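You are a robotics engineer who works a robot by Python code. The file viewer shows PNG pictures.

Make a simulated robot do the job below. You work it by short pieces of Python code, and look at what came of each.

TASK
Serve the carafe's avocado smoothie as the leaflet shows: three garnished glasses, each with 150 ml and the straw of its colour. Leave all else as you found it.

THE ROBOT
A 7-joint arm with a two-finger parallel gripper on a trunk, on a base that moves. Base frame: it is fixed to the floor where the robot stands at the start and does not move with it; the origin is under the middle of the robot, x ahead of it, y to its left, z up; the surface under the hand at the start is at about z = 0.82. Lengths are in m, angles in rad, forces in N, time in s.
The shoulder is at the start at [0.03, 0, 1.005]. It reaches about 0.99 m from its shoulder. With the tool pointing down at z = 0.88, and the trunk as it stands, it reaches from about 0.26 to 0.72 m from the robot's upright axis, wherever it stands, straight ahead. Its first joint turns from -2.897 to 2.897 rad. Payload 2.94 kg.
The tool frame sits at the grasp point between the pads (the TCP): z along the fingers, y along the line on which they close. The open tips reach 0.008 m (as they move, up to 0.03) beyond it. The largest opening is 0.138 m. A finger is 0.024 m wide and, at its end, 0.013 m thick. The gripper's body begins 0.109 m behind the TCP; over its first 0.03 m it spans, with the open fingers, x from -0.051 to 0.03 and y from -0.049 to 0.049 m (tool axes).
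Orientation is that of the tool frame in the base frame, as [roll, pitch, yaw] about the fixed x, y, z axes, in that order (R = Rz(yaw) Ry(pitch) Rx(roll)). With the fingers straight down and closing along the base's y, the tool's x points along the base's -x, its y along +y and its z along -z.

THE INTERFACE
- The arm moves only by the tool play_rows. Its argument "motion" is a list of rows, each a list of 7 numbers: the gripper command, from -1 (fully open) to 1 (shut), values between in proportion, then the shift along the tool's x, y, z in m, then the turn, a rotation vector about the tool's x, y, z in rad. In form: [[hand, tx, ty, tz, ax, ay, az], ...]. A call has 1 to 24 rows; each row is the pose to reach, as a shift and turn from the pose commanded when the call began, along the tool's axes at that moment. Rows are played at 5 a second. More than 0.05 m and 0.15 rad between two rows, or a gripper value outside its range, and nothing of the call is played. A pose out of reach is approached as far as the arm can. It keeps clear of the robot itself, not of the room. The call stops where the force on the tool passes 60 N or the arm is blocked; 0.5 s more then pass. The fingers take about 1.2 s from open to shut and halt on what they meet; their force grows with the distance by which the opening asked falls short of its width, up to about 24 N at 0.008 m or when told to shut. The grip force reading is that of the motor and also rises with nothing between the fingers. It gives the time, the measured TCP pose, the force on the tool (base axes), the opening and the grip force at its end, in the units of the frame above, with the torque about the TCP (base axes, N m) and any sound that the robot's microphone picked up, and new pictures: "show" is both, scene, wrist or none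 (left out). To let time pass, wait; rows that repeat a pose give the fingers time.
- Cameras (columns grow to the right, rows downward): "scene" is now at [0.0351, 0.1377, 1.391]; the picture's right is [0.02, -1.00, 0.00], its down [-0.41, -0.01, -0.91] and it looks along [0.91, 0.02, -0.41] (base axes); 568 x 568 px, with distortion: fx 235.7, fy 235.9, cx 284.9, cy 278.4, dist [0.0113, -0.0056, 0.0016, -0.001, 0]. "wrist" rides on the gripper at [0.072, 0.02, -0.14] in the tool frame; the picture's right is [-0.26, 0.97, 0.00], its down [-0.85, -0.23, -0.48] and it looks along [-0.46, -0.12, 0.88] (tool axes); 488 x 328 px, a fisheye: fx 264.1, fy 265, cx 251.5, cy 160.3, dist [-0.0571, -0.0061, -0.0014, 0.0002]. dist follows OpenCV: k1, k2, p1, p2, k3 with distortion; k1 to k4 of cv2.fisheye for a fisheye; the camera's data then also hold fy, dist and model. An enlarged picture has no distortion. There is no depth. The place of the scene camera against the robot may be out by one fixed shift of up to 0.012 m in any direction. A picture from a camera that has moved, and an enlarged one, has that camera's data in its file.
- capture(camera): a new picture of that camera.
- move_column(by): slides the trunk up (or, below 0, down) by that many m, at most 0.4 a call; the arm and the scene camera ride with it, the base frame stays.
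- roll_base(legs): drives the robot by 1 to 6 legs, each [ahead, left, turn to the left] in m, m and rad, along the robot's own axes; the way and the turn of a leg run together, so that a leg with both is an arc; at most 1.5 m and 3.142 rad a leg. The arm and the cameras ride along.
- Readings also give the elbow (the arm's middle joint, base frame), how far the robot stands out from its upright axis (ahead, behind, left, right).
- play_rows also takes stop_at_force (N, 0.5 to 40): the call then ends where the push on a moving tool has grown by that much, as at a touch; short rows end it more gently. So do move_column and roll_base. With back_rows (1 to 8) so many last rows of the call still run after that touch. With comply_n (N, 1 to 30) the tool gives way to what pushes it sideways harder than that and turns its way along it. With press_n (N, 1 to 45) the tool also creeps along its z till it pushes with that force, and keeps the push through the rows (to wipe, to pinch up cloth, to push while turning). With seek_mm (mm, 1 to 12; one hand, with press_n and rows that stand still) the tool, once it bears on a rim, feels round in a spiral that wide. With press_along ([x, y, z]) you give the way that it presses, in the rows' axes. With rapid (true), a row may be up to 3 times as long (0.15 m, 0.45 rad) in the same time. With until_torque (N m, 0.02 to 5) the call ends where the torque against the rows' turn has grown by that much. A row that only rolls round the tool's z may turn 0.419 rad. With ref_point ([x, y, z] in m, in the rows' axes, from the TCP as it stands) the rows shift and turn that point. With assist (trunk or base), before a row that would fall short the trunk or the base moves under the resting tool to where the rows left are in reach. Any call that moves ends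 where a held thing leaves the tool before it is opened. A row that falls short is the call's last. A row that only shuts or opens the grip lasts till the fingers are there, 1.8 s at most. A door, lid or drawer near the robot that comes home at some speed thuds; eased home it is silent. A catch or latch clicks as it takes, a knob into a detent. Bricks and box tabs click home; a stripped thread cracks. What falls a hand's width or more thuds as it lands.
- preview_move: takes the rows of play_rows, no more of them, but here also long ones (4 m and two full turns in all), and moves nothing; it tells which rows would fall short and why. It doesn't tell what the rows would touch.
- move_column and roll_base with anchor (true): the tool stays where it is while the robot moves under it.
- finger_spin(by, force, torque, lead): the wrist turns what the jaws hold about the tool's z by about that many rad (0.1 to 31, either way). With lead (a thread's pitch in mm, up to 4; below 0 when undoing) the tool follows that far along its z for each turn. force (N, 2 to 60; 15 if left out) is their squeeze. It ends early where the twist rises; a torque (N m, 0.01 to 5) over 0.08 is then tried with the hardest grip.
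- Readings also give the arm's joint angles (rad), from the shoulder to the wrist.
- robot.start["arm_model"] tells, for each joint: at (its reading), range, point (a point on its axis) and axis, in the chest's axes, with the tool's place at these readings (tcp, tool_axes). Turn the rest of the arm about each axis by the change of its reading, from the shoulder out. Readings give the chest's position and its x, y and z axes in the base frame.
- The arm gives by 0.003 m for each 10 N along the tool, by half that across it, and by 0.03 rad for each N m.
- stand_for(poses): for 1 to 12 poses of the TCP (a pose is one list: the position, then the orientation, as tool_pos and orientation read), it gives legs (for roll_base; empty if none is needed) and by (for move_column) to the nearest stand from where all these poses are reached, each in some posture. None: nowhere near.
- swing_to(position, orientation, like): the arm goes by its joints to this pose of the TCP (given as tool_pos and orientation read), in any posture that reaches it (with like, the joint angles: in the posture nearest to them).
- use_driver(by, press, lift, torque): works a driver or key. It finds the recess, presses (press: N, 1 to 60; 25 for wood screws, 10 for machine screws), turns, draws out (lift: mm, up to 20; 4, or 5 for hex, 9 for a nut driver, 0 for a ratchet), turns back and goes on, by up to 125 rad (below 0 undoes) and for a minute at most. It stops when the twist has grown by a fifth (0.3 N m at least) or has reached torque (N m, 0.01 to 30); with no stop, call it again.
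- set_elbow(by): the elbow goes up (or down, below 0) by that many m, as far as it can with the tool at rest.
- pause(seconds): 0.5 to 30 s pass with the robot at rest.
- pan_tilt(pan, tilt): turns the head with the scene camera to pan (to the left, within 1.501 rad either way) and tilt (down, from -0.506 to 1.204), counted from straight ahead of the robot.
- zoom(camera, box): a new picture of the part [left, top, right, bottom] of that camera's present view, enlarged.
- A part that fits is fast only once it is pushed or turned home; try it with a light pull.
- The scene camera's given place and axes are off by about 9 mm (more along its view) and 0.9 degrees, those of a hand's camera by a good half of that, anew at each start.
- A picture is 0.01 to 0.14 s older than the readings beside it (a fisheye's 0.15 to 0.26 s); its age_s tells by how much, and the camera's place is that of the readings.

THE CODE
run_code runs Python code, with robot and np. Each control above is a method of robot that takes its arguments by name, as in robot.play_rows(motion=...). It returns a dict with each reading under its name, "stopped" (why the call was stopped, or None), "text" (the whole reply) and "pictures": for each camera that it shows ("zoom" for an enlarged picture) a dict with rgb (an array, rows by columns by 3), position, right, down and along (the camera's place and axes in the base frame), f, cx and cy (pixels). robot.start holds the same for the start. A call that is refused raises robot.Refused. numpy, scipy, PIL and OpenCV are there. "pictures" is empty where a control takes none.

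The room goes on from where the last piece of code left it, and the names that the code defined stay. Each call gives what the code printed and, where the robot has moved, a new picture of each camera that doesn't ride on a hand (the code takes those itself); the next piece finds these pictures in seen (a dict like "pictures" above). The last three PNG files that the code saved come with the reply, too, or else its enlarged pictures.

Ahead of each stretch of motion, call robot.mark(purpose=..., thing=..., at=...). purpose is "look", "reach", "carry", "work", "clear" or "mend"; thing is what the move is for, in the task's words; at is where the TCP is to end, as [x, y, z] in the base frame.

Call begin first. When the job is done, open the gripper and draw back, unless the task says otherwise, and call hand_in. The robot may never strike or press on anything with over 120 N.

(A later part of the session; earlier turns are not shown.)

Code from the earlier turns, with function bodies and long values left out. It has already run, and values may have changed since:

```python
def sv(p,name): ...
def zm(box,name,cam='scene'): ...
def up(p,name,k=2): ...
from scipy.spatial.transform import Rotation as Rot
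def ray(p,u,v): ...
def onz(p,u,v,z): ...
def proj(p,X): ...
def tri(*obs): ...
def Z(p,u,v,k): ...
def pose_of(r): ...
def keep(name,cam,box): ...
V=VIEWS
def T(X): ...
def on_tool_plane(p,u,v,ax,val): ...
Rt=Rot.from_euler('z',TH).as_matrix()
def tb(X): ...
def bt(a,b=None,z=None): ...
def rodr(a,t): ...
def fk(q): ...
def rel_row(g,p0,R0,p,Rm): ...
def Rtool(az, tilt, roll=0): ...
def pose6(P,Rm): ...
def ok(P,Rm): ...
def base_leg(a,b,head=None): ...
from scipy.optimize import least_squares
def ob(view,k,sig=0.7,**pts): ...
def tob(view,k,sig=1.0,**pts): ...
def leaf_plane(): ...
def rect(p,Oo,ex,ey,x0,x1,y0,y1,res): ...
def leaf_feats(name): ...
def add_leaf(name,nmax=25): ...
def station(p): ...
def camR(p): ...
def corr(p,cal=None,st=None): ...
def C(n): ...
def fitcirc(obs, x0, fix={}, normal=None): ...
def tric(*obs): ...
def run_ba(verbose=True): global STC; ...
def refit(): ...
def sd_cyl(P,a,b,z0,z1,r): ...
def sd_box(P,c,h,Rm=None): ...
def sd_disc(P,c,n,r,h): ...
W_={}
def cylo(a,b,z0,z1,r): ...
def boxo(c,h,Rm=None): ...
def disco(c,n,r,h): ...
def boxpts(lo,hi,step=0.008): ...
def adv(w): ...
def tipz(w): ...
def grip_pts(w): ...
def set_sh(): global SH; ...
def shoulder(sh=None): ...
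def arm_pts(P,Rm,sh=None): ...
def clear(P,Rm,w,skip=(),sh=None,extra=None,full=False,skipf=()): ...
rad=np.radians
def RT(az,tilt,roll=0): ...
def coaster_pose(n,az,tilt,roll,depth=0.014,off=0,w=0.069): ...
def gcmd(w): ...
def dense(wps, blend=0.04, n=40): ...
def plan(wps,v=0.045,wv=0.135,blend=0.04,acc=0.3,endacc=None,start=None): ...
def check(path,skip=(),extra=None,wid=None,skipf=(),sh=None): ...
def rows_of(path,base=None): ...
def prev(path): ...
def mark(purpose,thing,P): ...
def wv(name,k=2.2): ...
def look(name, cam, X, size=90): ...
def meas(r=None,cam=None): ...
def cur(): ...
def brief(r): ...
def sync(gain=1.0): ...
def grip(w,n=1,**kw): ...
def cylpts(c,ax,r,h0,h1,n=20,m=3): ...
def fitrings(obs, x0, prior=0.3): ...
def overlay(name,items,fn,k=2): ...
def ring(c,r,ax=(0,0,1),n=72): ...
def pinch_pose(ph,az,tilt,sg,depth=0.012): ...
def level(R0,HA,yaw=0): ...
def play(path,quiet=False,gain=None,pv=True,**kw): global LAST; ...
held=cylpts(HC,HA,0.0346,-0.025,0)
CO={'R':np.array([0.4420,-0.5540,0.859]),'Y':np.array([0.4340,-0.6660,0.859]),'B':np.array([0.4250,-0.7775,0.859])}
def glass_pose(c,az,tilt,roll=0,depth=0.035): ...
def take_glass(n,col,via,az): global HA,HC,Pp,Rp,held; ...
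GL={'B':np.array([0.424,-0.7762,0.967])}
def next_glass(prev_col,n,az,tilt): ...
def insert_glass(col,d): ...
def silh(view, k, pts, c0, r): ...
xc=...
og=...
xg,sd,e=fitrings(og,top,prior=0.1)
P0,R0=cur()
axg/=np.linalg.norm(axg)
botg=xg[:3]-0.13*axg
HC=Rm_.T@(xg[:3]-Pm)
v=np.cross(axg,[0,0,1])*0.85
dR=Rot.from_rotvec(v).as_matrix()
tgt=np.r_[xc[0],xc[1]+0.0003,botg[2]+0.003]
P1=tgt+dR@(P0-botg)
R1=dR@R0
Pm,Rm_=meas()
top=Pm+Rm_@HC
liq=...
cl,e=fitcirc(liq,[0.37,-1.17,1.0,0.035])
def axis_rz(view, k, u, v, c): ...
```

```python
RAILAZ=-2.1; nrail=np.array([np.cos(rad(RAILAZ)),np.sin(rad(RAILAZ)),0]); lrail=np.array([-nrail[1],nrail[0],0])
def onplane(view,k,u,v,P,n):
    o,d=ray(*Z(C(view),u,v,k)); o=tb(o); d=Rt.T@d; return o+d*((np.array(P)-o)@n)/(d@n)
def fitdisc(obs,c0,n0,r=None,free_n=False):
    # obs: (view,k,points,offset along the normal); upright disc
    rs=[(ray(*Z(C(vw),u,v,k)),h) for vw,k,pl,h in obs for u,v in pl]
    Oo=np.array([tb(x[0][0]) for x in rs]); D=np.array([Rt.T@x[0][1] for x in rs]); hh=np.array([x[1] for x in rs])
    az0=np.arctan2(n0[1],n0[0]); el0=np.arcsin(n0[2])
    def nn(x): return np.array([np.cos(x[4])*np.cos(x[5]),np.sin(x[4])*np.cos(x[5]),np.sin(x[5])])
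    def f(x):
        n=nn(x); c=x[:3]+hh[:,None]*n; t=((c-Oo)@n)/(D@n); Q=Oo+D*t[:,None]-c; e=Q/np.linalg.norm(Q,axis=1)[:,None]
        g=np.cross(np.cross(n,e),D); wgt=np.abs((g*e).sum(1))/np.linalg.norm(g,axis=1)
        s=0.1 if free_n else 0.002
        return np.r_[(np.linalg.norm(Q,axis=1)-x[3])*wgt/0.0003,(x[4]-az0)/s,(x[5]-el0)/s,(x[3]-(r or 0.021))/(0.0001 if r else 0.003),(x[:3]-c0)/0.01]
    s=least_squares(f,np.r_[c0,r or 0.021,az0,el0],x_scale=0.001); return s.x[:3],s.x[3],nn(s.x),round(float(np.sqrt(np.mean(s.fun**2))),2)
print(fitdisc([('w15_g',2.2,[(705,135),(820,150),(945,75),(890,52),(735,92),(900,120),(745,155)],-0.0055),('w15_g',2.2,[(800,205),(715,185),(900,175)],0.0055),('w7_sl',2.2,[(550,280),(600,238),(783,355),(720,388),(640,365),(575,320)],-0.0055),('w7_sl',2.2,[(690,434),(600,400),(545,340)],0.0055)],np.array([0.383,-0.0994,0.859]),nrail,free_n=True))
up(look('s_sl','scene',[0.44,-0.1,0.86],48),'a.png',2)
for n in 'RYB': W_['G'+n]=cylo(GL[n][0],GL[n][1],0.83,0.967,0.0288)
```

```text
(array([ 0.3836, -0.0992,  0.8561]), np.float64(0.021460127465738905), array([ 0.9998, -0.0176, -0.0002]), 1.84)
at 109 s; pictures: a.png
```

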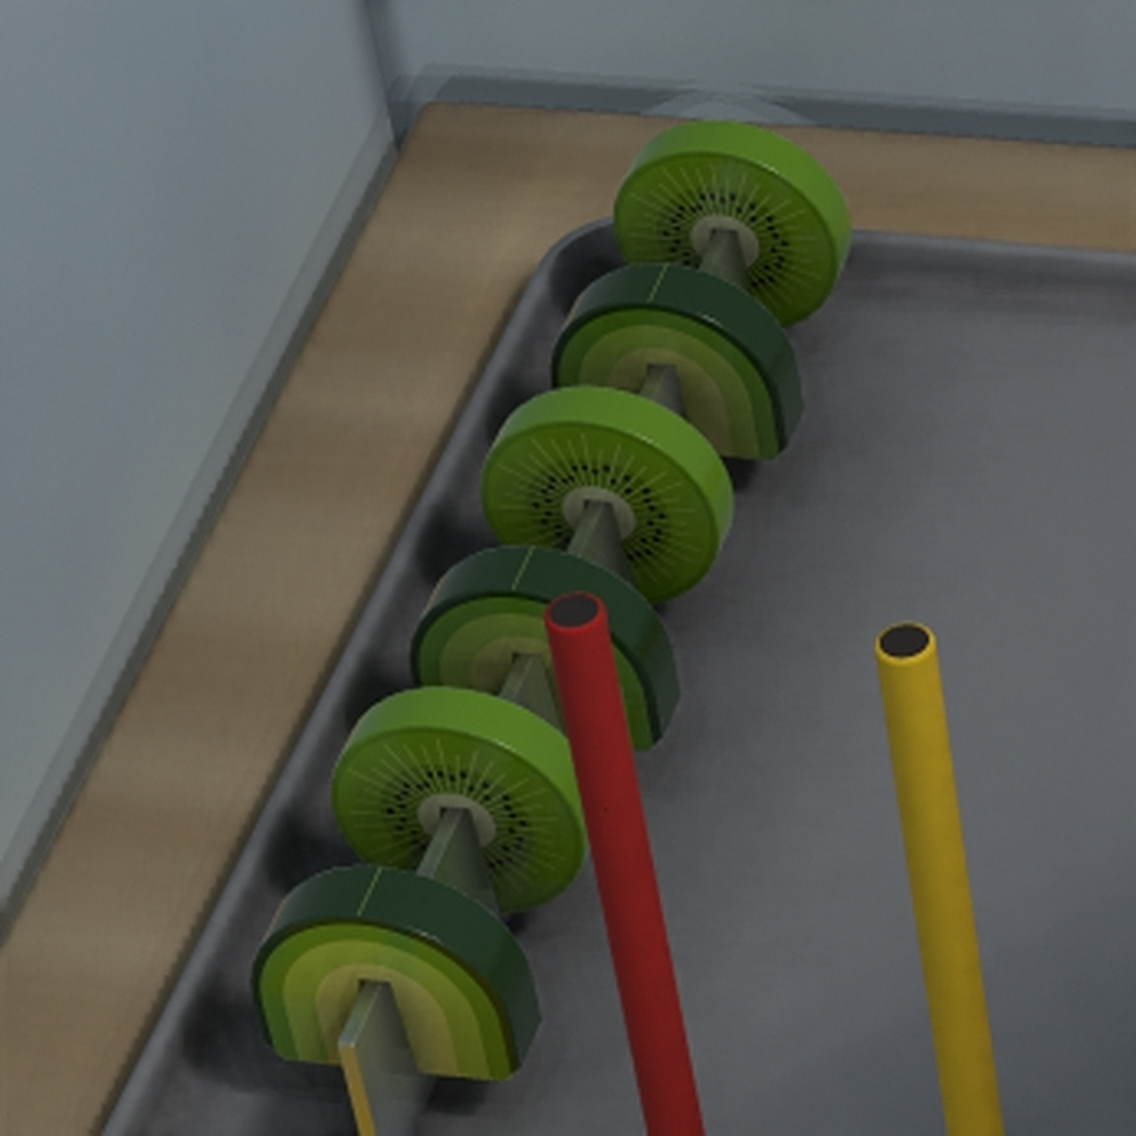

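```python
SC={'a1':[0.3435,-0.0977,0.854],'k1':[0.3832,-0.0992,0.856],'a2':[0.4219,-0.1011,0.854],'k2':[0.4625,-0.1024,0.856],'a3':[0.5008,-0.1039,0.854],'k3':[0.5415,-0.1048,0.856]}
SC={k:np.array(v) for k,v in SC.items()}
for n,c in SC.items(): W_[n]=disco(c,nrail,0.0218,0.0055)
W_['rail']=boxo([0.44,-0.1015,0.84],[0.118,0.0015,0.0185],Rot.from_euler('z',RAILAZ,degrees=True).as_matrix())
def kiwi_pose(c,az,tilt,beyond=0.010):
    z=RT(az,tilt)[:,2]; y=np.cross(z,-nrail); y=y/np.linalg.norm(y); y*=np.sign(y@lrail); Rm=np.stack([np.cross(y,z),y,z],1)
    return c-z*(tipz(0.043)-beyond),Rm
def place_from(Rpick,Ppick,c,col,kind,turn):
    # the same hold, turned about the vertical, with the slot's top on the rim
    azr=-49.3+(180 if kind=='k' else 0); e=np.array([np.cos(rad(azr)),np.sin(rad(azr)),0])
    Rz=Rot.from_euler('z',turn,degrees=True).as_matrix(); cc=GL[col]+0.0274*e+[0,0,c[2]-0.8585]
    return cc+Rz@(Ppick-c),Rz@Rpick
for n,col,opts in [('k1','B',[(RAILAZ,10),(RAILAZ,15),(RAILAZ,20)]),('k2','Y',[(RAILAZ,26),(RAILAZ,30),(RAILAZ,33),(8,28)]),('k3','R',[(RAILAZ,47),(5,44),(10,42),(15,40),(15,42),(20,40)])]:
    for az,tl in opts:
        P,Rm=kiwi_pose(SC[n],az,tl); Pp,Rp=place_from(Rm,P,SC[n],col,'k',42.8)
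        print(n,az,tl,clear(P,Rm,0.054,skip=(n,'table')),'lifted',round(arm_pts(P+[0,0,0.04],Rm)[2],3),'| place',clear(Pp,Rp,0.05,skip=('G'+col,)))
```

```text
k1 -2.1 10 ([(0.0204, 'a2', 'finger'), (0.0217, 'a1', 'finger'), (0.0253, 'rail', 'finger')], 0.709) lifted 0.709 | place ([(0.0398, 'GY', 'finger'), (0.0824, 'leafpost', 'body'), (0.0875, 'leaf', 'body')], 0.6796)
k1 -2.1 15 ([(0.0198, 'a2', 'finger'), (0.0204, 'a1', 'finger'), (0.0253, 'rail', 'finger')], 0.6897) lifted 0.69 | place ([(0.0392, 'GY', 'finger'), (0.0691, 'leafpost', 'body'), (0.076, 'leaf', 'body')], 0.669)
k1 -2.1 20 ([(0.019, 'a1', 'finger'), (0.0192, 'a2', 'finger'), (0.0253, 'rail', 'finger')], 0.6714) lifted 0.671 | place ([(0.0387, 'GY', 'finger'), (0.0567, 'leafpost', 'body'), (0.0633, 'leaf', 'body')], 0.6591)
k2 -2.1 26 ([(0.0175, 'a2', 'finger'), (0.0185, 'a3', 'finger'), (0.0254, 'rail', 'finger')], 0.7119) lifted 0.711 | place ([(0.0355, 'GR', 'finger'), (0.0551, 'GB', 'finger'), (0.0618, 'leafpost', 'body')], 0.6087)
k2 -2.1 30 ([(0.0161, 'a2', 'finger'), (0.0182, 'a3', 'finger'), (0.0254, 'rail', 'finger')], 0.6985) lifted 0.697 | place ([(0.0353, 'GR', 'finger'), (0.0513, 'leafpost', 'body'), (0.053, 'GB', 'finger')], 0.5995)
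k2 -2.1 33 ([(0.0148, 'a2', 'finger'), (0.0181, 'a3', 'finger'), (0.0254, 'rail', 'finger')], 0.689) lifted 0.687 | place ([(0.0352, 'GR', 'finger'), (0.043, 'leafpost', 'body'), (0.0515, 'GB', 'finger')], 0.5931)
k2 8 28 ([(0.0168, 'a2', 'finger'), (0.0183, 'a3', 'finger'), (0.0241, 'rail', 'finger')], 0.6924) lifted 0.691 | place ([(0.0354, 'GR', 'finger'), (0.0507, 'GB', 'finger'), (0.0644, 'leafpost', 'body')], 0.6261)
k3 -2.1 47 ([(0.0086, 'sR', 'arm'), (0.0095, 'a3', 'finger'), (0.0148, 'k1', 'body')], 0.7139) lifted 0.709 | place ([(0.039, 'leafpost', 'body'), (0.0442, 'GY', 'finger'), (0.0518, 'leaf', 'arm')], 0.5317)
k3 5 44 ([(0.0104, 'a3', 'finger'), (0.0208, 'k1', 'body'), (0.0224, 'sR', 'arm')], 0.7074) lifted 0.703 | place ([(0.0409, 'GY', 'finger'), (0.0469, 'leafpost', 'body'), (0.0745, 'GY', 'body')], 0.5595)
k3 10 42 ([(0.0112, 'a3', 'finger'), (0.0218, 'rail', 'finger'), (0.0273, 'k1', 'body')], 0.706) lifted 0.702 | place ([(0.0395, 'GY', 'finger'), (0.0536, 'leafpost', 'body'), (0.0729, 'GY', 'body')], 0.5784)
k3 15 40 ([(0.0123, 'a3', 'finger'), (0.0207, 'rail', 'finger'), (0.0351, 'k1', 'body')], 0.7071) lifted 0.704 | place ([(0.0386, 'GY', 'finger'), (0.0619, 'leafpost', 'body'), (0.0725, 'GY', 'body')], 0.5967)
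k3 15 42 ([(0.0115, 'a3', 'finger'), (0.0203, 'rail', 'finger'), (0.0301, 'k1', 'body')], 0.7006) lifted 0.697 | place ([(0.0367, 'GY', 'finger'), (0.0591, 'leafpost', 'body'), (0.0686, 'GY', 'body')], 0.5946)
k3 20 40 ([(0.0127, 'a3', 'finger'), (0.0193, 'rail', 'finger'), (0.0388, 'k1', 'body')], 0.7037) lifted 0.7 | place ([(0.0362, 'GY', 'finger'), (0.0688, 'leafpost', 'body'), (0.0691, 'GY', 'body')], 0.6126)
at 109 s; pictures: none, as the robot has not moved
```

```python
P0,R0=cur(); mark('clear','red glass',P0+[0,0,0.06])
r=play([(P0,R0,0.082)]*3,gain=0,quiet=True); print(r['width'])
Pg,Rg=kiwi_pose(SC['k1'],RAILAZ,20)
path=plan([(P0+[-0.012,0,0.09],R0,0.082),(np.array([0.385,-0.25,1.03]),Rg,0.06),(Pg+[0,0,0.11],Rg,0.056),(Pg,Rg,0.056)],blend=0.04,endacc=0.12)
c=check(path,skip=('table','board')); assert c>0.004
mark('reach','kiwi slice',Pg); r=play(path,gain=0.7)
def slice_overlay(name,c,n,fn,size=130,k=2.2):
    look(name,'wrist',c,size); overlay(name,[(ring(c-0.0055*n,0.0215,n,48),(255,0,0)),(ring(c+0.0055*n,0.0215,n,48),(255,255,255))],fn,k)
slice_overlay('wk1',SC['k1'],nrail,'a.png',150)
up(look('s_gl','scene',[0.43,-0.665,0.92],95),'b.png',1.7)
```

```text
0.0818
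20 rows; reach 0.6723 clear [(0.0062, 'k1', 'finger', 18), (0.0121, 'GR', 'finger', 0), (0.0194, 'a1', 'finger', 19), (0.0195, 'a2', 'finger', 18), (0.0205, 'GY', 'finger', 0)]
t 114.6 tcp [ 0.3773 -0.0994  0.8749] w 0.0558 gf 0.0 F [0.3, 0.3, 0.9] T [-0.01, 0.02, -0.02] stopped None q [-0.55, 1.182, -0.213, 0.88, -0.049, 0.824, 0.761] elbow [ 0.012 -0.277  1.261] sh z 1.1546
   err [-0.0001 -0.0004  0.0028] [ 0.0005 -0.0013  0.0004]
at 115 s; pictures: scene, a.png, b.png
```

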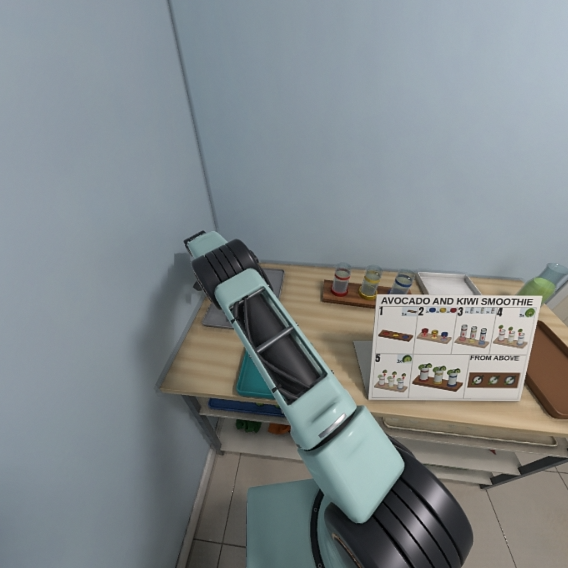

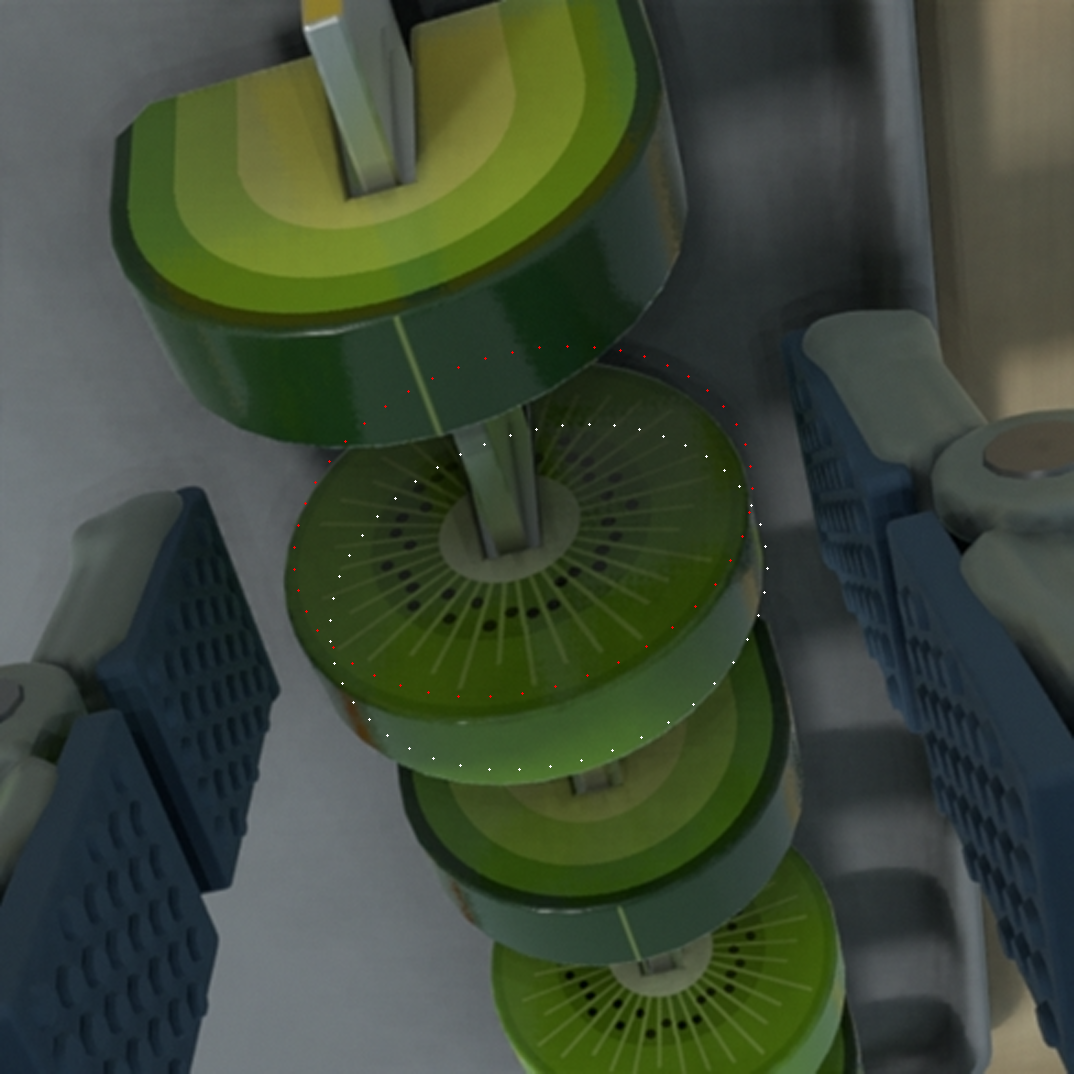

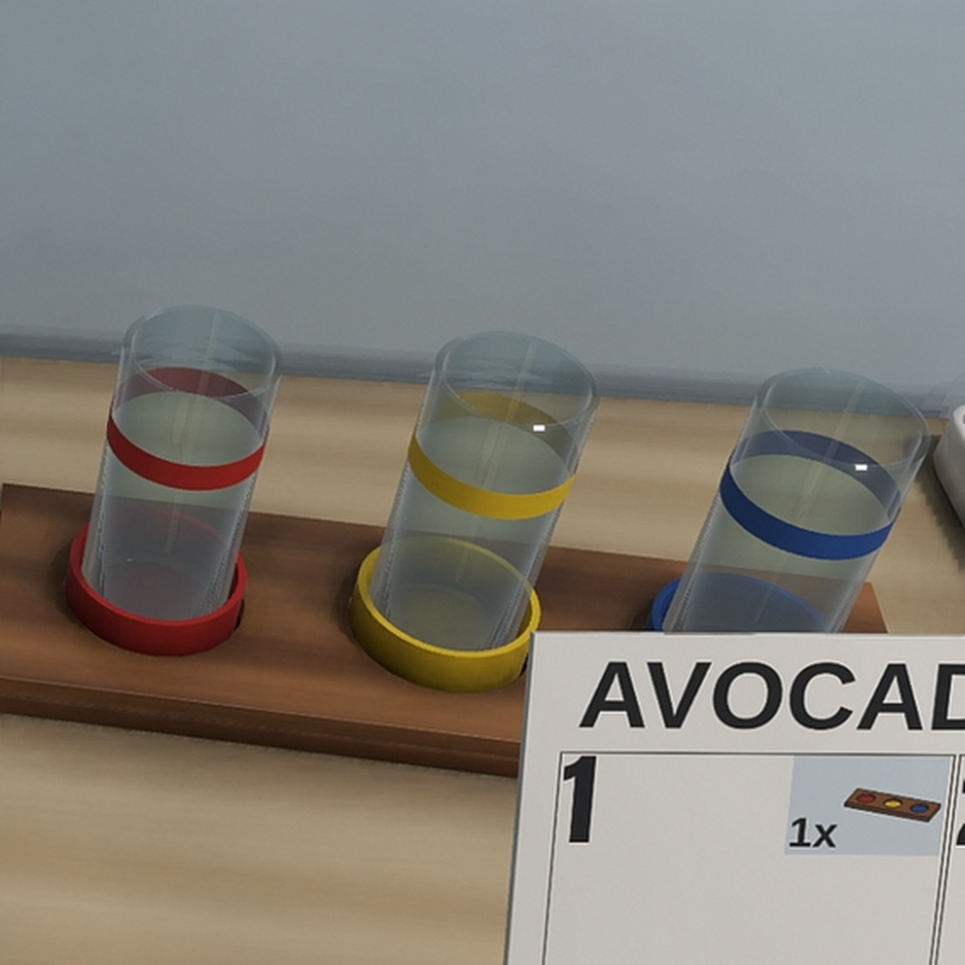

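```python
ok1=[('wk1',2.2,[(285,585),(460,720),(750,510),(620,368),(340,455),(340,680),(650,660),(715,420)],-0.0055),('wk1',2.2,[(510,785),(400,763),(700,700)],0.0055)]
print(fitdisc(ok1,SC['k1'],nrail,r=0.0215,free_n=True)); print(fitdisc(ok1,SC['k1'],nrail,r=0.0215))
old=[('w15_g',2.2,[(705,135),(820,150),(945,75),(890,52),(735,92),(900,120),(745,155)],-0.0055),('w7_sl',2.2,[(550,280),(600,238),(783,355),(720,388),(640,365),(575,320)],-0.0055)]
c,r_,n,e=fitdisc(ok1+old,SC['k1'],nrail); print(c,r_,n,e)
c,r_,n,e=fitdisc(ok1,SC['k1'],nrail,r=0.0215)
print('slot top corners',[onplane('wk1',2.2,u,v,c-0.0055*n,n)-c for u,v in [(485,559),(541,546)]])
ca=SC['a1']-0.0055*nrail
print('avocado face',[np.round([(onplane('wk1',2.2,u,v,ca,nrail)-ca)@lrail,onplane('wk1',2.2,u,v,ca,nrail)[2]],4) for u,v in [(347,198),(416,181),(412,30),(397,314),(113,210),(117,138),(150,104),(662,100),(500,2)]])
Pm,Rm_=meas(cam=V['wk1']); print('in tool',Rm_.T@(c-Pm),'tip',tipz(0.043))
```

```text
(array([ 0.3841, -0.1002,  0.8569]), np.float64(0.021519286132719886), array([ 0.9991, -0.0399, -0.0151]), 0.7)
(array([ 0.3837, -0.1002,  0.8574]), np.float64(0.021523669942918506), array([ 0.9993, -0.0367, -0.0002]), 0.74)
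[ 0.3831 -0.1     0.858 ] 0.02153052331268038 [ 0.9994 -0.0359  0.0002] 0.9
slot top corners [array([-0.0056, -0.0025,  0.0035]), array([-0.0054,  0.0027,  0.0036])]
avocado face [array([-0.0041,  0.8599]), array([0.0012, 0.8601]), array([0.0024, 0.8394]), array([-0.0013,  0.8747]), array([-0.0229,  0.8531]), array([-0.023 ,  0.8431]), array([-0.0202,  0.8394]), array([0.02  , 0.8584]), array([0.0099, 0.839 ])]
in tool [ 0.     -0.0002  0.0185] tip 0.027154938819597685
at 115 s; pictures: none, as the robot has not moved
```

```python
def rim_pt(col,kind):
    azr=-49.3+(180 if kind=='k' else 0); e=np.array([np.cos(rad(azr)),np.sin(rad(azr)),0]); return GL[col]+0.0274*e,e
def take_kiwi(n,c,col,lift=0.045):
    global HC,HN,HU,held
    P0,R0=cur(); r=play([(P0,R0,0.0375)]*3,gain=0,quiet=True); print('width',r['width'],r['gripper_force']); assert 0.039<r['width']<0.046
    Pm,Rm_=meas(cam=robot.capture(camera='wrist')['pictures']['wrist'])
    HC=Rm_.T@(c-Pm); HC[1]=0; HN=Rm_.T@nrail; HU=Rm_.T@[0,0,1]; held=cylpts(HC,HN,0.0215,-0.0055,0.0055,m=2); W_.pop(n,None)
    rp,e=rim_pt(col,'k'); Rp=Rot.from_euler('z',42.8,degrees=True).as_matrix()@level(R0,HU); Pp=rp+[0,0,0.031]-Rp@HC
    Rh=Rot.from_euler('z',15,degrees=True).as_matrix()@R0
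    path=plan([(P0+[0,0,lift+0.03],R0,0.0375),(np.array([0.40,-0.27,1.03]),Rh,0.0375),(Pp+[-0.005,0.02,0.045],Rp,0.0375),(Pp,Rp,0.0375)],blend=0.035,endacc=0.15,acc=0.2)
    cc=check(path,extra=held,wid=0.043,skip=('table','rail')); assert cc>0.005
    mark('carry','kiwi slice',Pp-[0,0,0.0345]); r=play(path,gain=0.4)
    Pm,Rm_=meas(cam=robot.capture(camera='wrist')['pictures']['wrist']); cs=Pm+Rm_@HC; ns=Rm_@HN
    look('wk'+col,'wrist',(cs+GL[col])/2,170)
    overlay('wk'+col,[(ring(cs-0.0055*ns,0.0215,ns,36),(255,0,0)),(ring(GL[col],0.0288,n=48),(255,255,0))],'a.png',2.2)
    up(look('sk'+col,'scene',(cs+GL[col])/2,45),'b.png',1.6)
take_kiwi('k1',c,'B')
```

```text
width 0.0436 14.2
23 rows; reach 0.6704 clear [(0.0096, 'GB', 'held', 22), (0.0185, 'GB', 'finger', 22), (0.0185, 'a2', 'finger', 0), (0.0192, 'a1', 'finger', 0), (0.0273, 'wallL', 'arm', 0)]
t 120.7 tcp [ 0.4011 -0.76    1.0121] w 0.0436 gf 14.0 F [0.0, 0.2, -1.4] T [-0.01, -0.02, 0.0] stopped None q [0.805, 0.944, 0.23, 0.942, 0.154, 1.138, -1.243] elbow [ 0.017 -0.679  1.339] sh z 1.1546
   err [-0.0004 -0.0005 -0.0031] [ 0.0013 -0.0012 -0.0004]
at 121 s; pictures: scene, a.png, b.png
```

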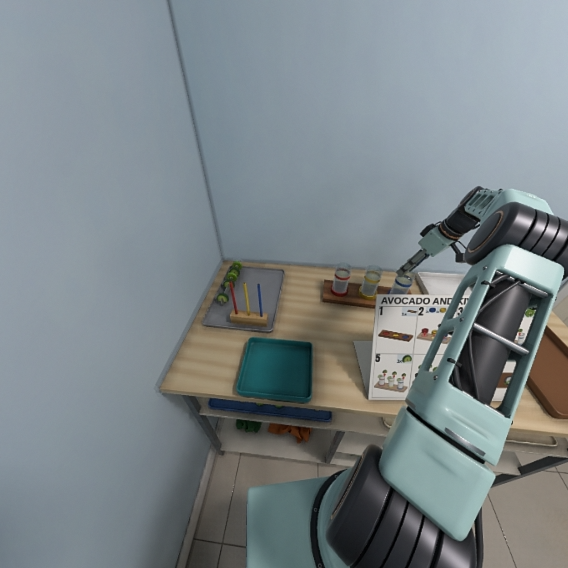

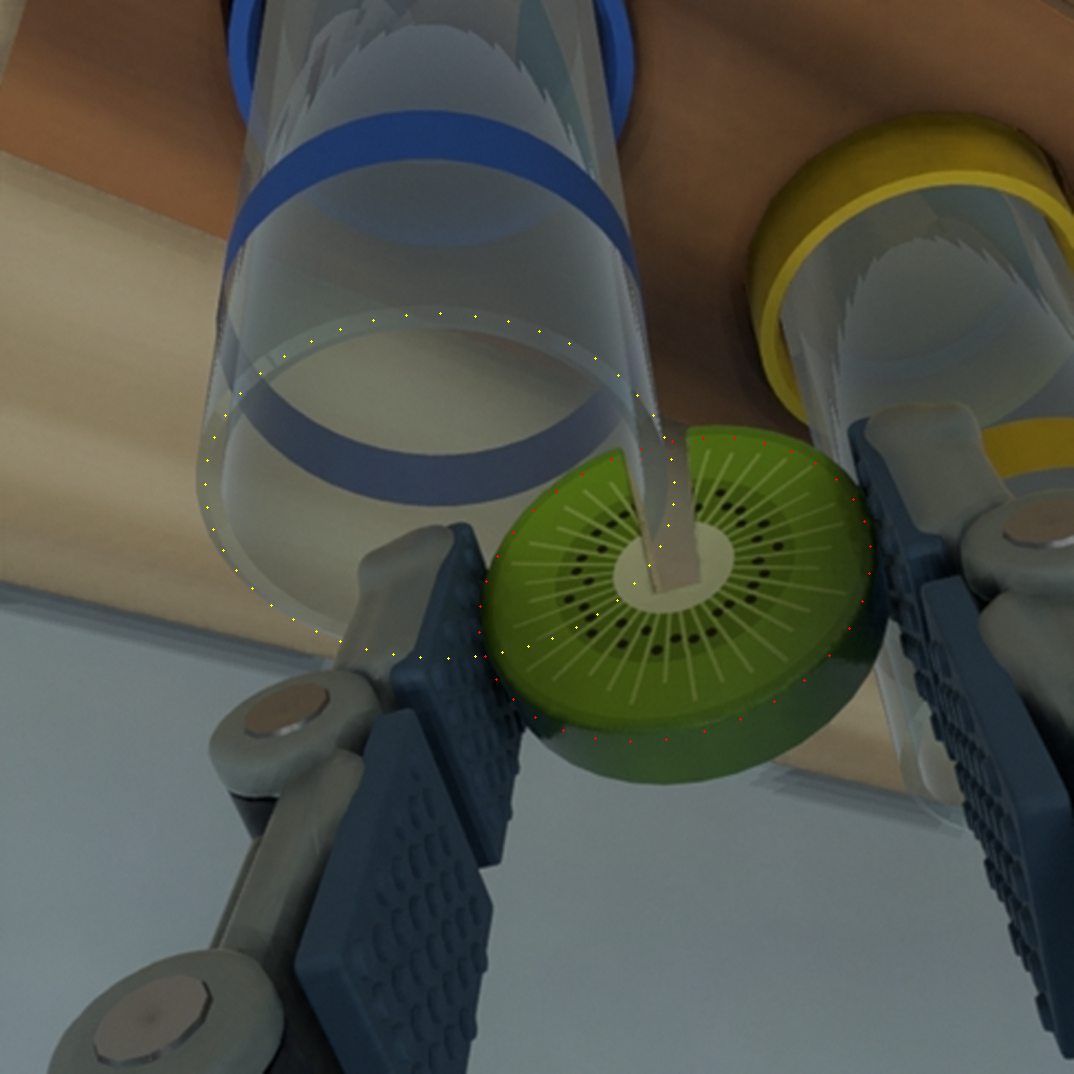

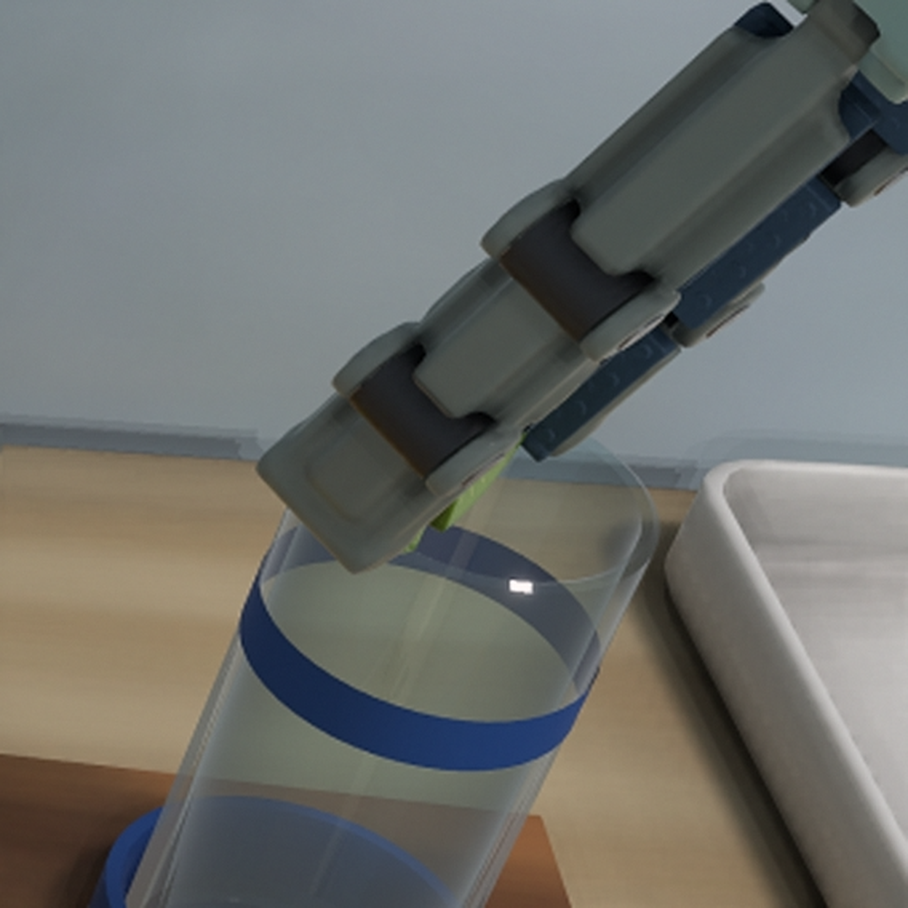

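```python
def fit_glass(view,k,col,low,upp,rim):
    o=[(view,k,low,0.0291,-0.0402),(view,k,upp,0.0291,-0.0291)]+([(view,k,rim,0.0288,0)] if rim else [])
    x,sd,e=fitrings(o,GL[col],prior=0.002); print('glass',x[:3],e,'model',GL[col]); return x[:3]
def kiwi_align(col,front,back,slot,g):
    v='wk'+col; Pm,Rm_=meas(cam=V[v]); cs=Pm+Rm_@HC; ns=Rm_@HN
    c,r_,n,e=fitdisc([(v,2.2,front,-0.0055),(v,2.2,back,0.0055)],cs,ns,r=0.0215,free_n=True); print('slice',c,n,e,'expected',cs,ns)
    S=[onplane(v,2.2,u,w_,c-0.0055*n,n)+0.0055*n for u,w_ in slot]; topm=(S[0]+S[1])/2; mouth=(S[2]+S[3])/2; upv=(topm-mouth)/np.linalg.norm(topm-mouth)
    print('slot top',topm,'mouth',mouth,'up',upv,'mouth width',np.linalg.norm(S[2]-S[3]))
    e=rim_pt(col,'k')[1]; tgt=g+0.0274*e; print('target',tgt,'radial err top/mouth',(topm-tgt)@e,(mouth-tgt)@e,'normal az',np.degrees(np.arctan2(n[1],n[0])))
    return c,n,topm,upv,tgt
g=fit_glass('wkB',2.2,'B',[(430,110),(300,150),(560,148),(232,240),(628,232),(440,454),(320,422),(560,425)],[(435,158),(310,195),(560,195),(440,505),(320,475),(560,478)],[(196,480),(430,305),(270,605),(290,340)])
c,n,topm,upv,tgt=kiwi_align('B',[(485,600),(640,730),(872,530),(735,425),(560,480),(530,700),(800,668),(830,455)],[(665,783),(560,752),(830,715)],[(654,594),(701,584),(622,449),(686,427)],g)
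```

```text
glass [ 0.4227 -0.7773  0.9669] 1.55 model [ 0.424  -0.7762  0.967 ]
slice [ 0.4057 -0.755   0.992 ] [ 0.7351  0.6778 -0.0162] 0.69 expected [ 0.4056 -0.7558  0.9946] [0.7586 0.6516 0.0013]
slot top [ 0.4056 -0.7548  0.9959] mouth [ 0.4053 -0.755   0.9715] up [0.0137 0.009  0.9999] mouth width 0.007960594563592835
target [ 0.4048 -0.7565  0.9669] radial err top/mouth 0.0007984024035660838 0.000849968746707085 normal az 42.67659704461376
at 121 s; pictures: none, as the robot has not moved
```

```python
def seat_slice(d,drop,w,f=3):
    P0,R0=cur(); d=np.r_[d[:2],0]; n=int(np.ceil((drop+0.008)/0.005))
    r=play([(P0+d+[0,0,-0.003],R0,w)]+[(P0+d+[0,0,-0.003-0.005*i],R0,w) for i in range(1,n+1)],gain=0,stop_at_force=f)
    print('went down',P0[2]-meas()[0][2],'expected',drop); return r
r=seat_slice((tgt-topm)*0.8,topm[2]-0.967,0.0375)
up(look('wkB2','wrist',tgt,150),'a.png',2)
```

```text
t 122.9 tcp [ 0.4008 -0.7613  0.9828] w 0.0436 gf 13.3 F [-0.6, -0.5, 1.2] T [0.0, -0.01, -0.02] stopped stopped in row 8: the force on the tool changed by as much as was asked; the commanded pose now lies on the row's line, as far along as the tool got q [0.81, 0.976, 0.23, 0.972, 0.154, 1.082, -1.26] elbow [ 0.021 -0.684  1.328] sh z 1.1546
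  | stopped in row 8: the force on the tool changed by as much as was asked; the commanded pose now lies on the row's line, as far along as the tool got
   err [ 0.0003 -0.0002  0.012 ] [ 0.0004 -0.0005 -0.001 ]
went down 0.030992860662836574 expected 0.028856830104686648
at 123 s; pictures: scene, a.png
```

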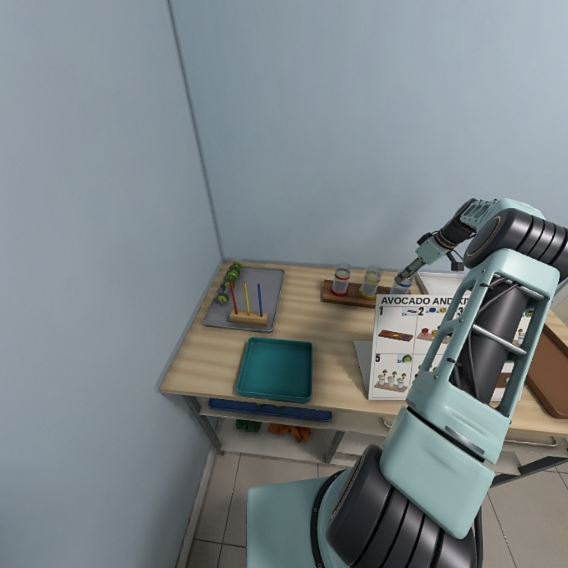

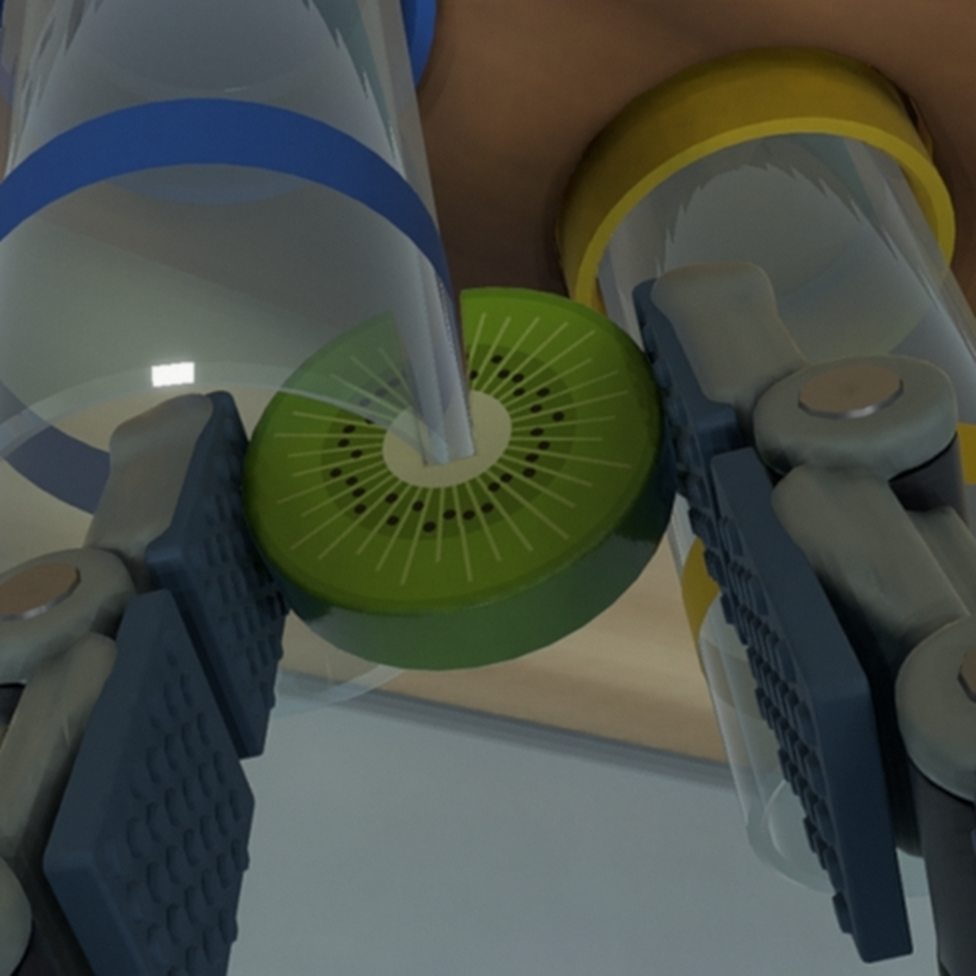

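```python
NB=np.array([np.cos(rad(40.7)),np.sin(rad(40.7)),0])
def next_kiwi(prev_col,n,az,tilt):
    P0,R0=cur(); mark('clear','kiwi slice',P0+[0,0,0.06])
    r=play([(P0,R0,0.054)]*2,gain=0,quiet=True); print(r['width'])
    W_['K'+prev_col]=disco(rim_pt(prev_col,'k')[0]-[0,0,0.0035],NB,0.0215,0.0055)
    Pg,Rg=kiwi_pose(SC[n],az,tilt)
    path=plan([(P0+[0,0,0.085],R0,0.054),(np.array([0.42,-0.27,1.03]),Rg,0.056),(Pg+[-0.005,0,0.10],Rg,0.056),(Pg,Rg,0.056)],blend=0.035,endacc=0.12,acc=0.2)
    c=check(path,skip=('table','board')); assert c>0.003
    mark('reach','kiwi slice',Pg); r=play(path,gain=0.7)
    slice_overlay('w'+n,SC[n],nrail,'a.png',150)
    up(look('s_'+n,'scene',GL[prev_col],50),'b.png',1.5)
next_kiwi('B','k2',RAILAZ,32)
```

```text
0.0538
25 rows; reach 0.692 clear [(-0.0075, 'GB', 'finger', 0), (0.0042, 'KB', 'finger', 0), (0.0062, 'k2', 'finger', 22), (0.0159, 'a2', 'finger', 24), (0.0185, 'a3', 'finger', 24)]
Traceback (most recent call last):
  File "code92", line 13, in <module>
    next_kiwi('B','k2',RAILAZ,32)
    ~~~~~~~~~^^^^^^^^^^^^^^^^^^^^
  File "code92", line 9, in next_kiwi
    c=check(path,skip=('table','board')); assert c>0.003
                                                 ^^^^^^^
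AssertionError
at 124 s; pictures: scene
```

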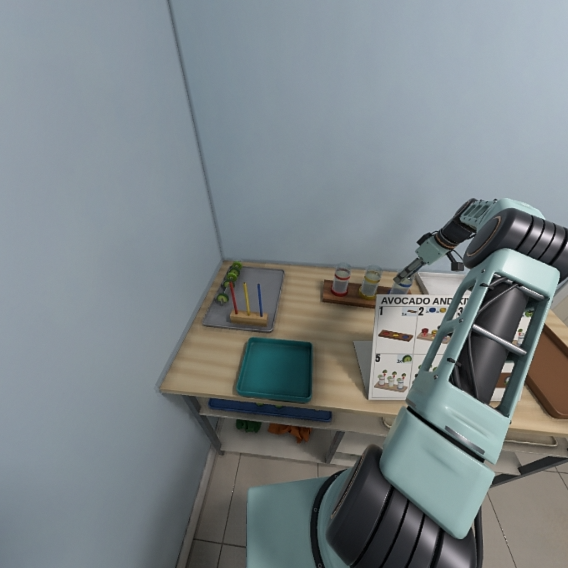

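```python
def tube(g):
    def f(P):
        dr=np.abs(np.hypot(P[:,0]-g[0],P[:,1]-g[1])-0.0274)-0.0014; dz=P[:,2]-0.967
        return np.minimum(np.maximum(dr,dz),0)+np.hypot(np.maximum(dr,0),np.maximum(dz,0))
    return f
GL['B']=np.array([0.4233,-0.7768,0.967])
for n in 'RYB': W_['G'+n]=tube(GL[n].copy())
def next_kiwi(prev_col,n,az,tilt,opened=False):
    P0,R0=cur()
    W_['K'+prev_col]=disco(P0+R0@HC,NB,0.0215,0.0055)
    Pg,Rg=kiwi_pose(SC[n],az,tilt)
    path=plan([(P0+[0,0,0.085],R0,0.054),(np.array([0.42,-0.27,1.03]),Rg,0.056),(Pg+[-0.005,0,0.10],Rg,0.056),(Pg,Rg,0.056)],blend=0.035,endacc=0.14,acc=0.22,start=(P0,R0,0.054))
    c=check(path,skip=('table','board')); assert c>0.003
    if not opened:
        mark('clear','kiwi slice',P0+[0,0,0.06]); r=play([(P0,R0,0.054)]*2,gain=0,quiet=True); print(r['width'])
    mark('reach','kiwi slice',Pg); r=play(path,gain=0.7)
    slice_overlay('w'+n,SC[n],nrail,'a.png',150)
    up(look('s_'+n,'scene',GL[prev_col],50),'b.png',1.5)
next_kiwi('B','k2',RAILAZ,32,opened=True)
```

```text
24 rows; reach 0.692 clear [(0.0055, 'KB', 'finger', 0), (0.0062, 'k2', 'finger', 21), (0.007, 'GB', 'finger', 0), (0.0159, 'a2', 'finger', 23), (0.0185, 'a3', 'finger', 23)]
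t 128.8 tcp [ 0.4519 -0.1     0.8725] w 0.0557 gf 0.1 F [-0.5, -0.1, 0.5] T [-0.01, 0.02, 0.0] stopped None q [-0.559, 1.332, -0.367, 0.679, -0.042, 0.733, 0.81] elbow [ 0.023 -0.27   1.206] sh z 1.1546
   err [-0.0015  0.0021  0.0019] [ 0.0001 -0.0004 -0.0001]
at 129 s; pictures: scene, a.png, b.png
```

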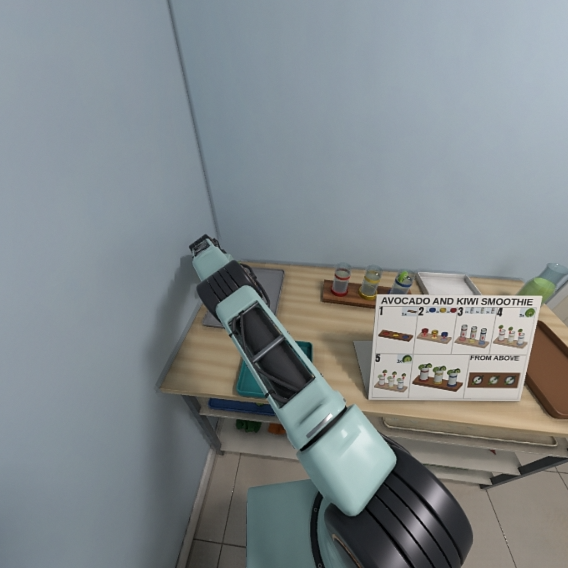

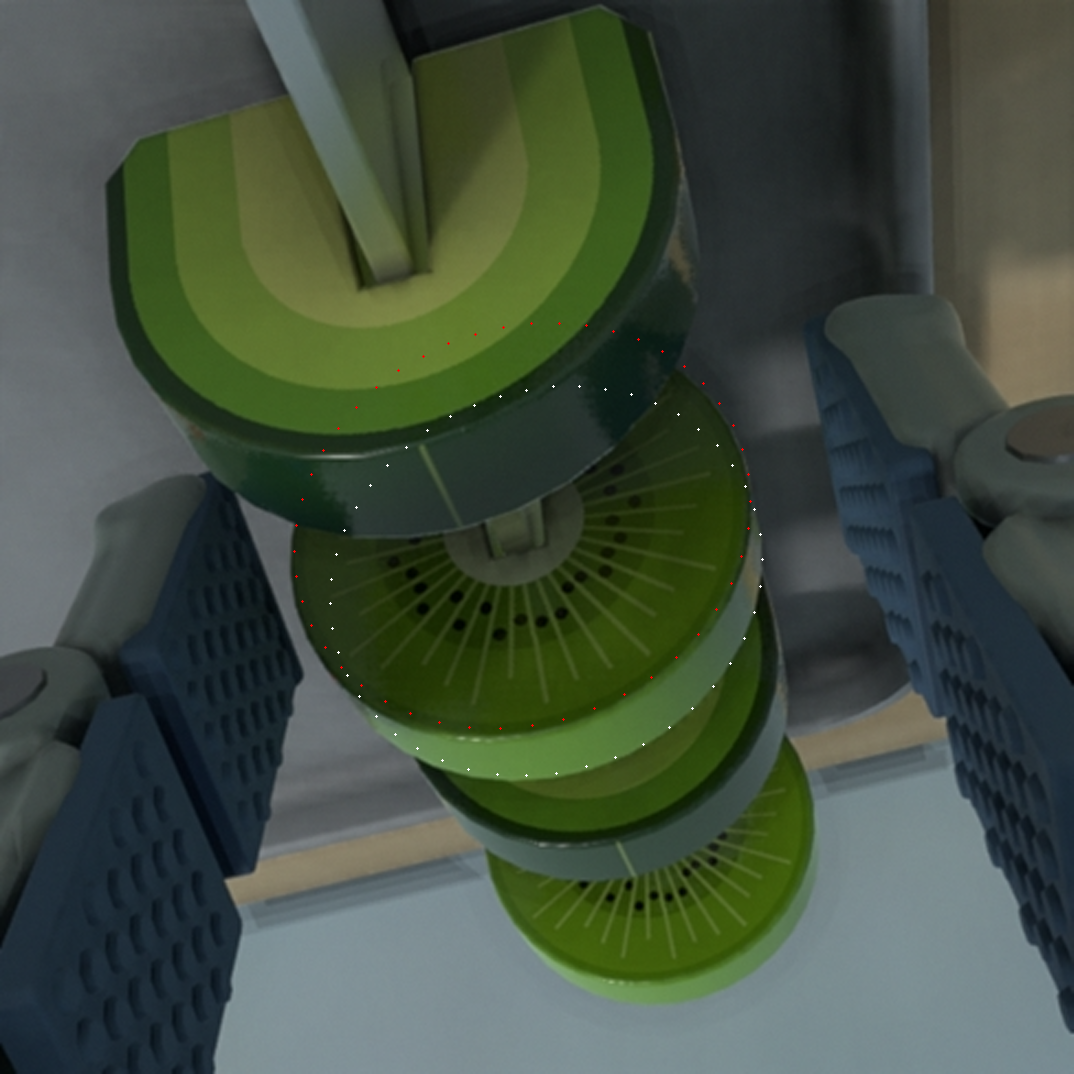

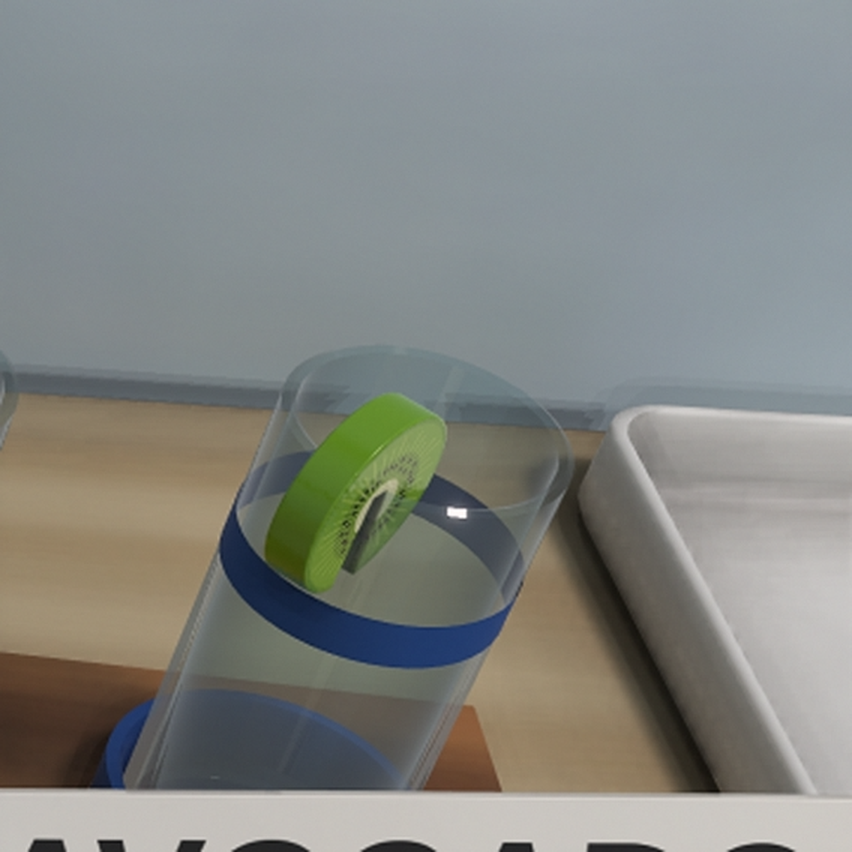

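```python
c,r_,n,e=fitdisc([('wk2',2.2,[(292,570),(480,738),(751,510),(700,390),(345,680),(650,682),(735,580)],-0.0055),('wk2',2.2,[(525,779),(410,750),(690,715)],0.0055)],SC['k2'],nrail,r=0.0215); print(c,e)
c=0.5*c+0.5*(SC['k2']+[0.0005,-0.0003,0.001])
def take_kiwi(n,c,col,lift=0.045,turn=42.8):
    global HC,HN,HU,held
    P0,R0=cur(); Pm,Rm_=meas(cam=V['w'+n]); off=Rm_.T@(c-Pm)-[0,0,tipz(0.043)-0.009]; print('offset in tool',off)
    P0=P0+R0@off
    r=play([(P0,R0,0.05),(P0,R0,0.0375),(P0,R0,0.0375),(P0,R0,0.0375)],gain=0,quiet=True); print('width',r['width'],r['gripper_force'],r['contact_force']); assert 0.039<r['width']<0.046
    Pm,Rm_=meas(cam=robot.capture(camera='wrist')['pictures']['wrist'])
    HC=Rm_.T@(c-Pm); HC[1]=0; HN=Rm_.T@nrail; HU=Rm_.T@[0,0,1]; held=cylpts(HC,HN,0.0215,-0.0055,0.0055,m=2); W_.pop(n,None)
    rp,e=rim_pt(col,'k'); Rp=Rot.from_euler('z',turn,degrees=True).as_matrix()@level(R0,HU); Pp=rp+[0,0,0.033]-Rp@HC
    Rh=Rot.from_euler('z',15,degrees=True).as_matrix()@R0
    path=plan([(P0+[0,0,lift+0.03],R0,0.0375),(np.array([0.43,-0.27,1.03]),Rh,0.0375),(Pp+[-0.005,0.02,0.045],Rp,0.0375),(Pp,Rp,0.0375)],blend=0.035,endacc=0.15,acc=0.2)
    cc=check(path,extra=held,wid=0.043,skip=('table','rail')); assert cc>0.005
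    mark('carry','kiwi slice',Pp-[0,0,0.0365]); r=play(path,gain=0.4)
    Pm,Rm_=meas(cam=robot.capture(camera='wrist')['pictures']['wrist']); cs=Pm+Rm_@HC; ns=Rm_@HN
    look('wk'+col,'wrist',(cs+GL[col])/2,170)
    overlay('wk'+col,[(ring(cs-0.0055*ns,0.0215,ns,36),(255,0,0)),(ring(GL[col],0.0288,n=48),(255,255,0))],'a.png',2.2)
take_kiwi('k2',c,'Y')
```

```text
[ 0.4626 -0.1027  0.8565] 0.43
offset in tool [-0.001  -0.002   0.0015]
width 0.0438 14.0 [-0.4, -0.2, 0.1]
21 rows; reach 0.6912 clear [(0.0116, 'GY', 'held', 20), (0.0156, 'a2', 'finger', 0), (0.017, 'a3', 'finger', 0), (0.0256, 'GY', 'finger', 20), (0.0275, 'a3', 'held', 0)]
t 134.4 tcp [ 0.4112 -0.6506  1.0148] w 0.0438 gf 13.8 F [0.5, -0.2, -0.5] T [0.0, 0.01, 0.03] stopped None q [0.922, 0.827, 0.525, 1.325, 0.161, 0.803, -1.201] elbow [-0.017 -0.683  1.378] sh z 1.1546
   err [ 0.0014 -0.0017 -0.0001] [-0.0011  0.     -0.0009]
at 134 s; pictures: scene, a.png
```

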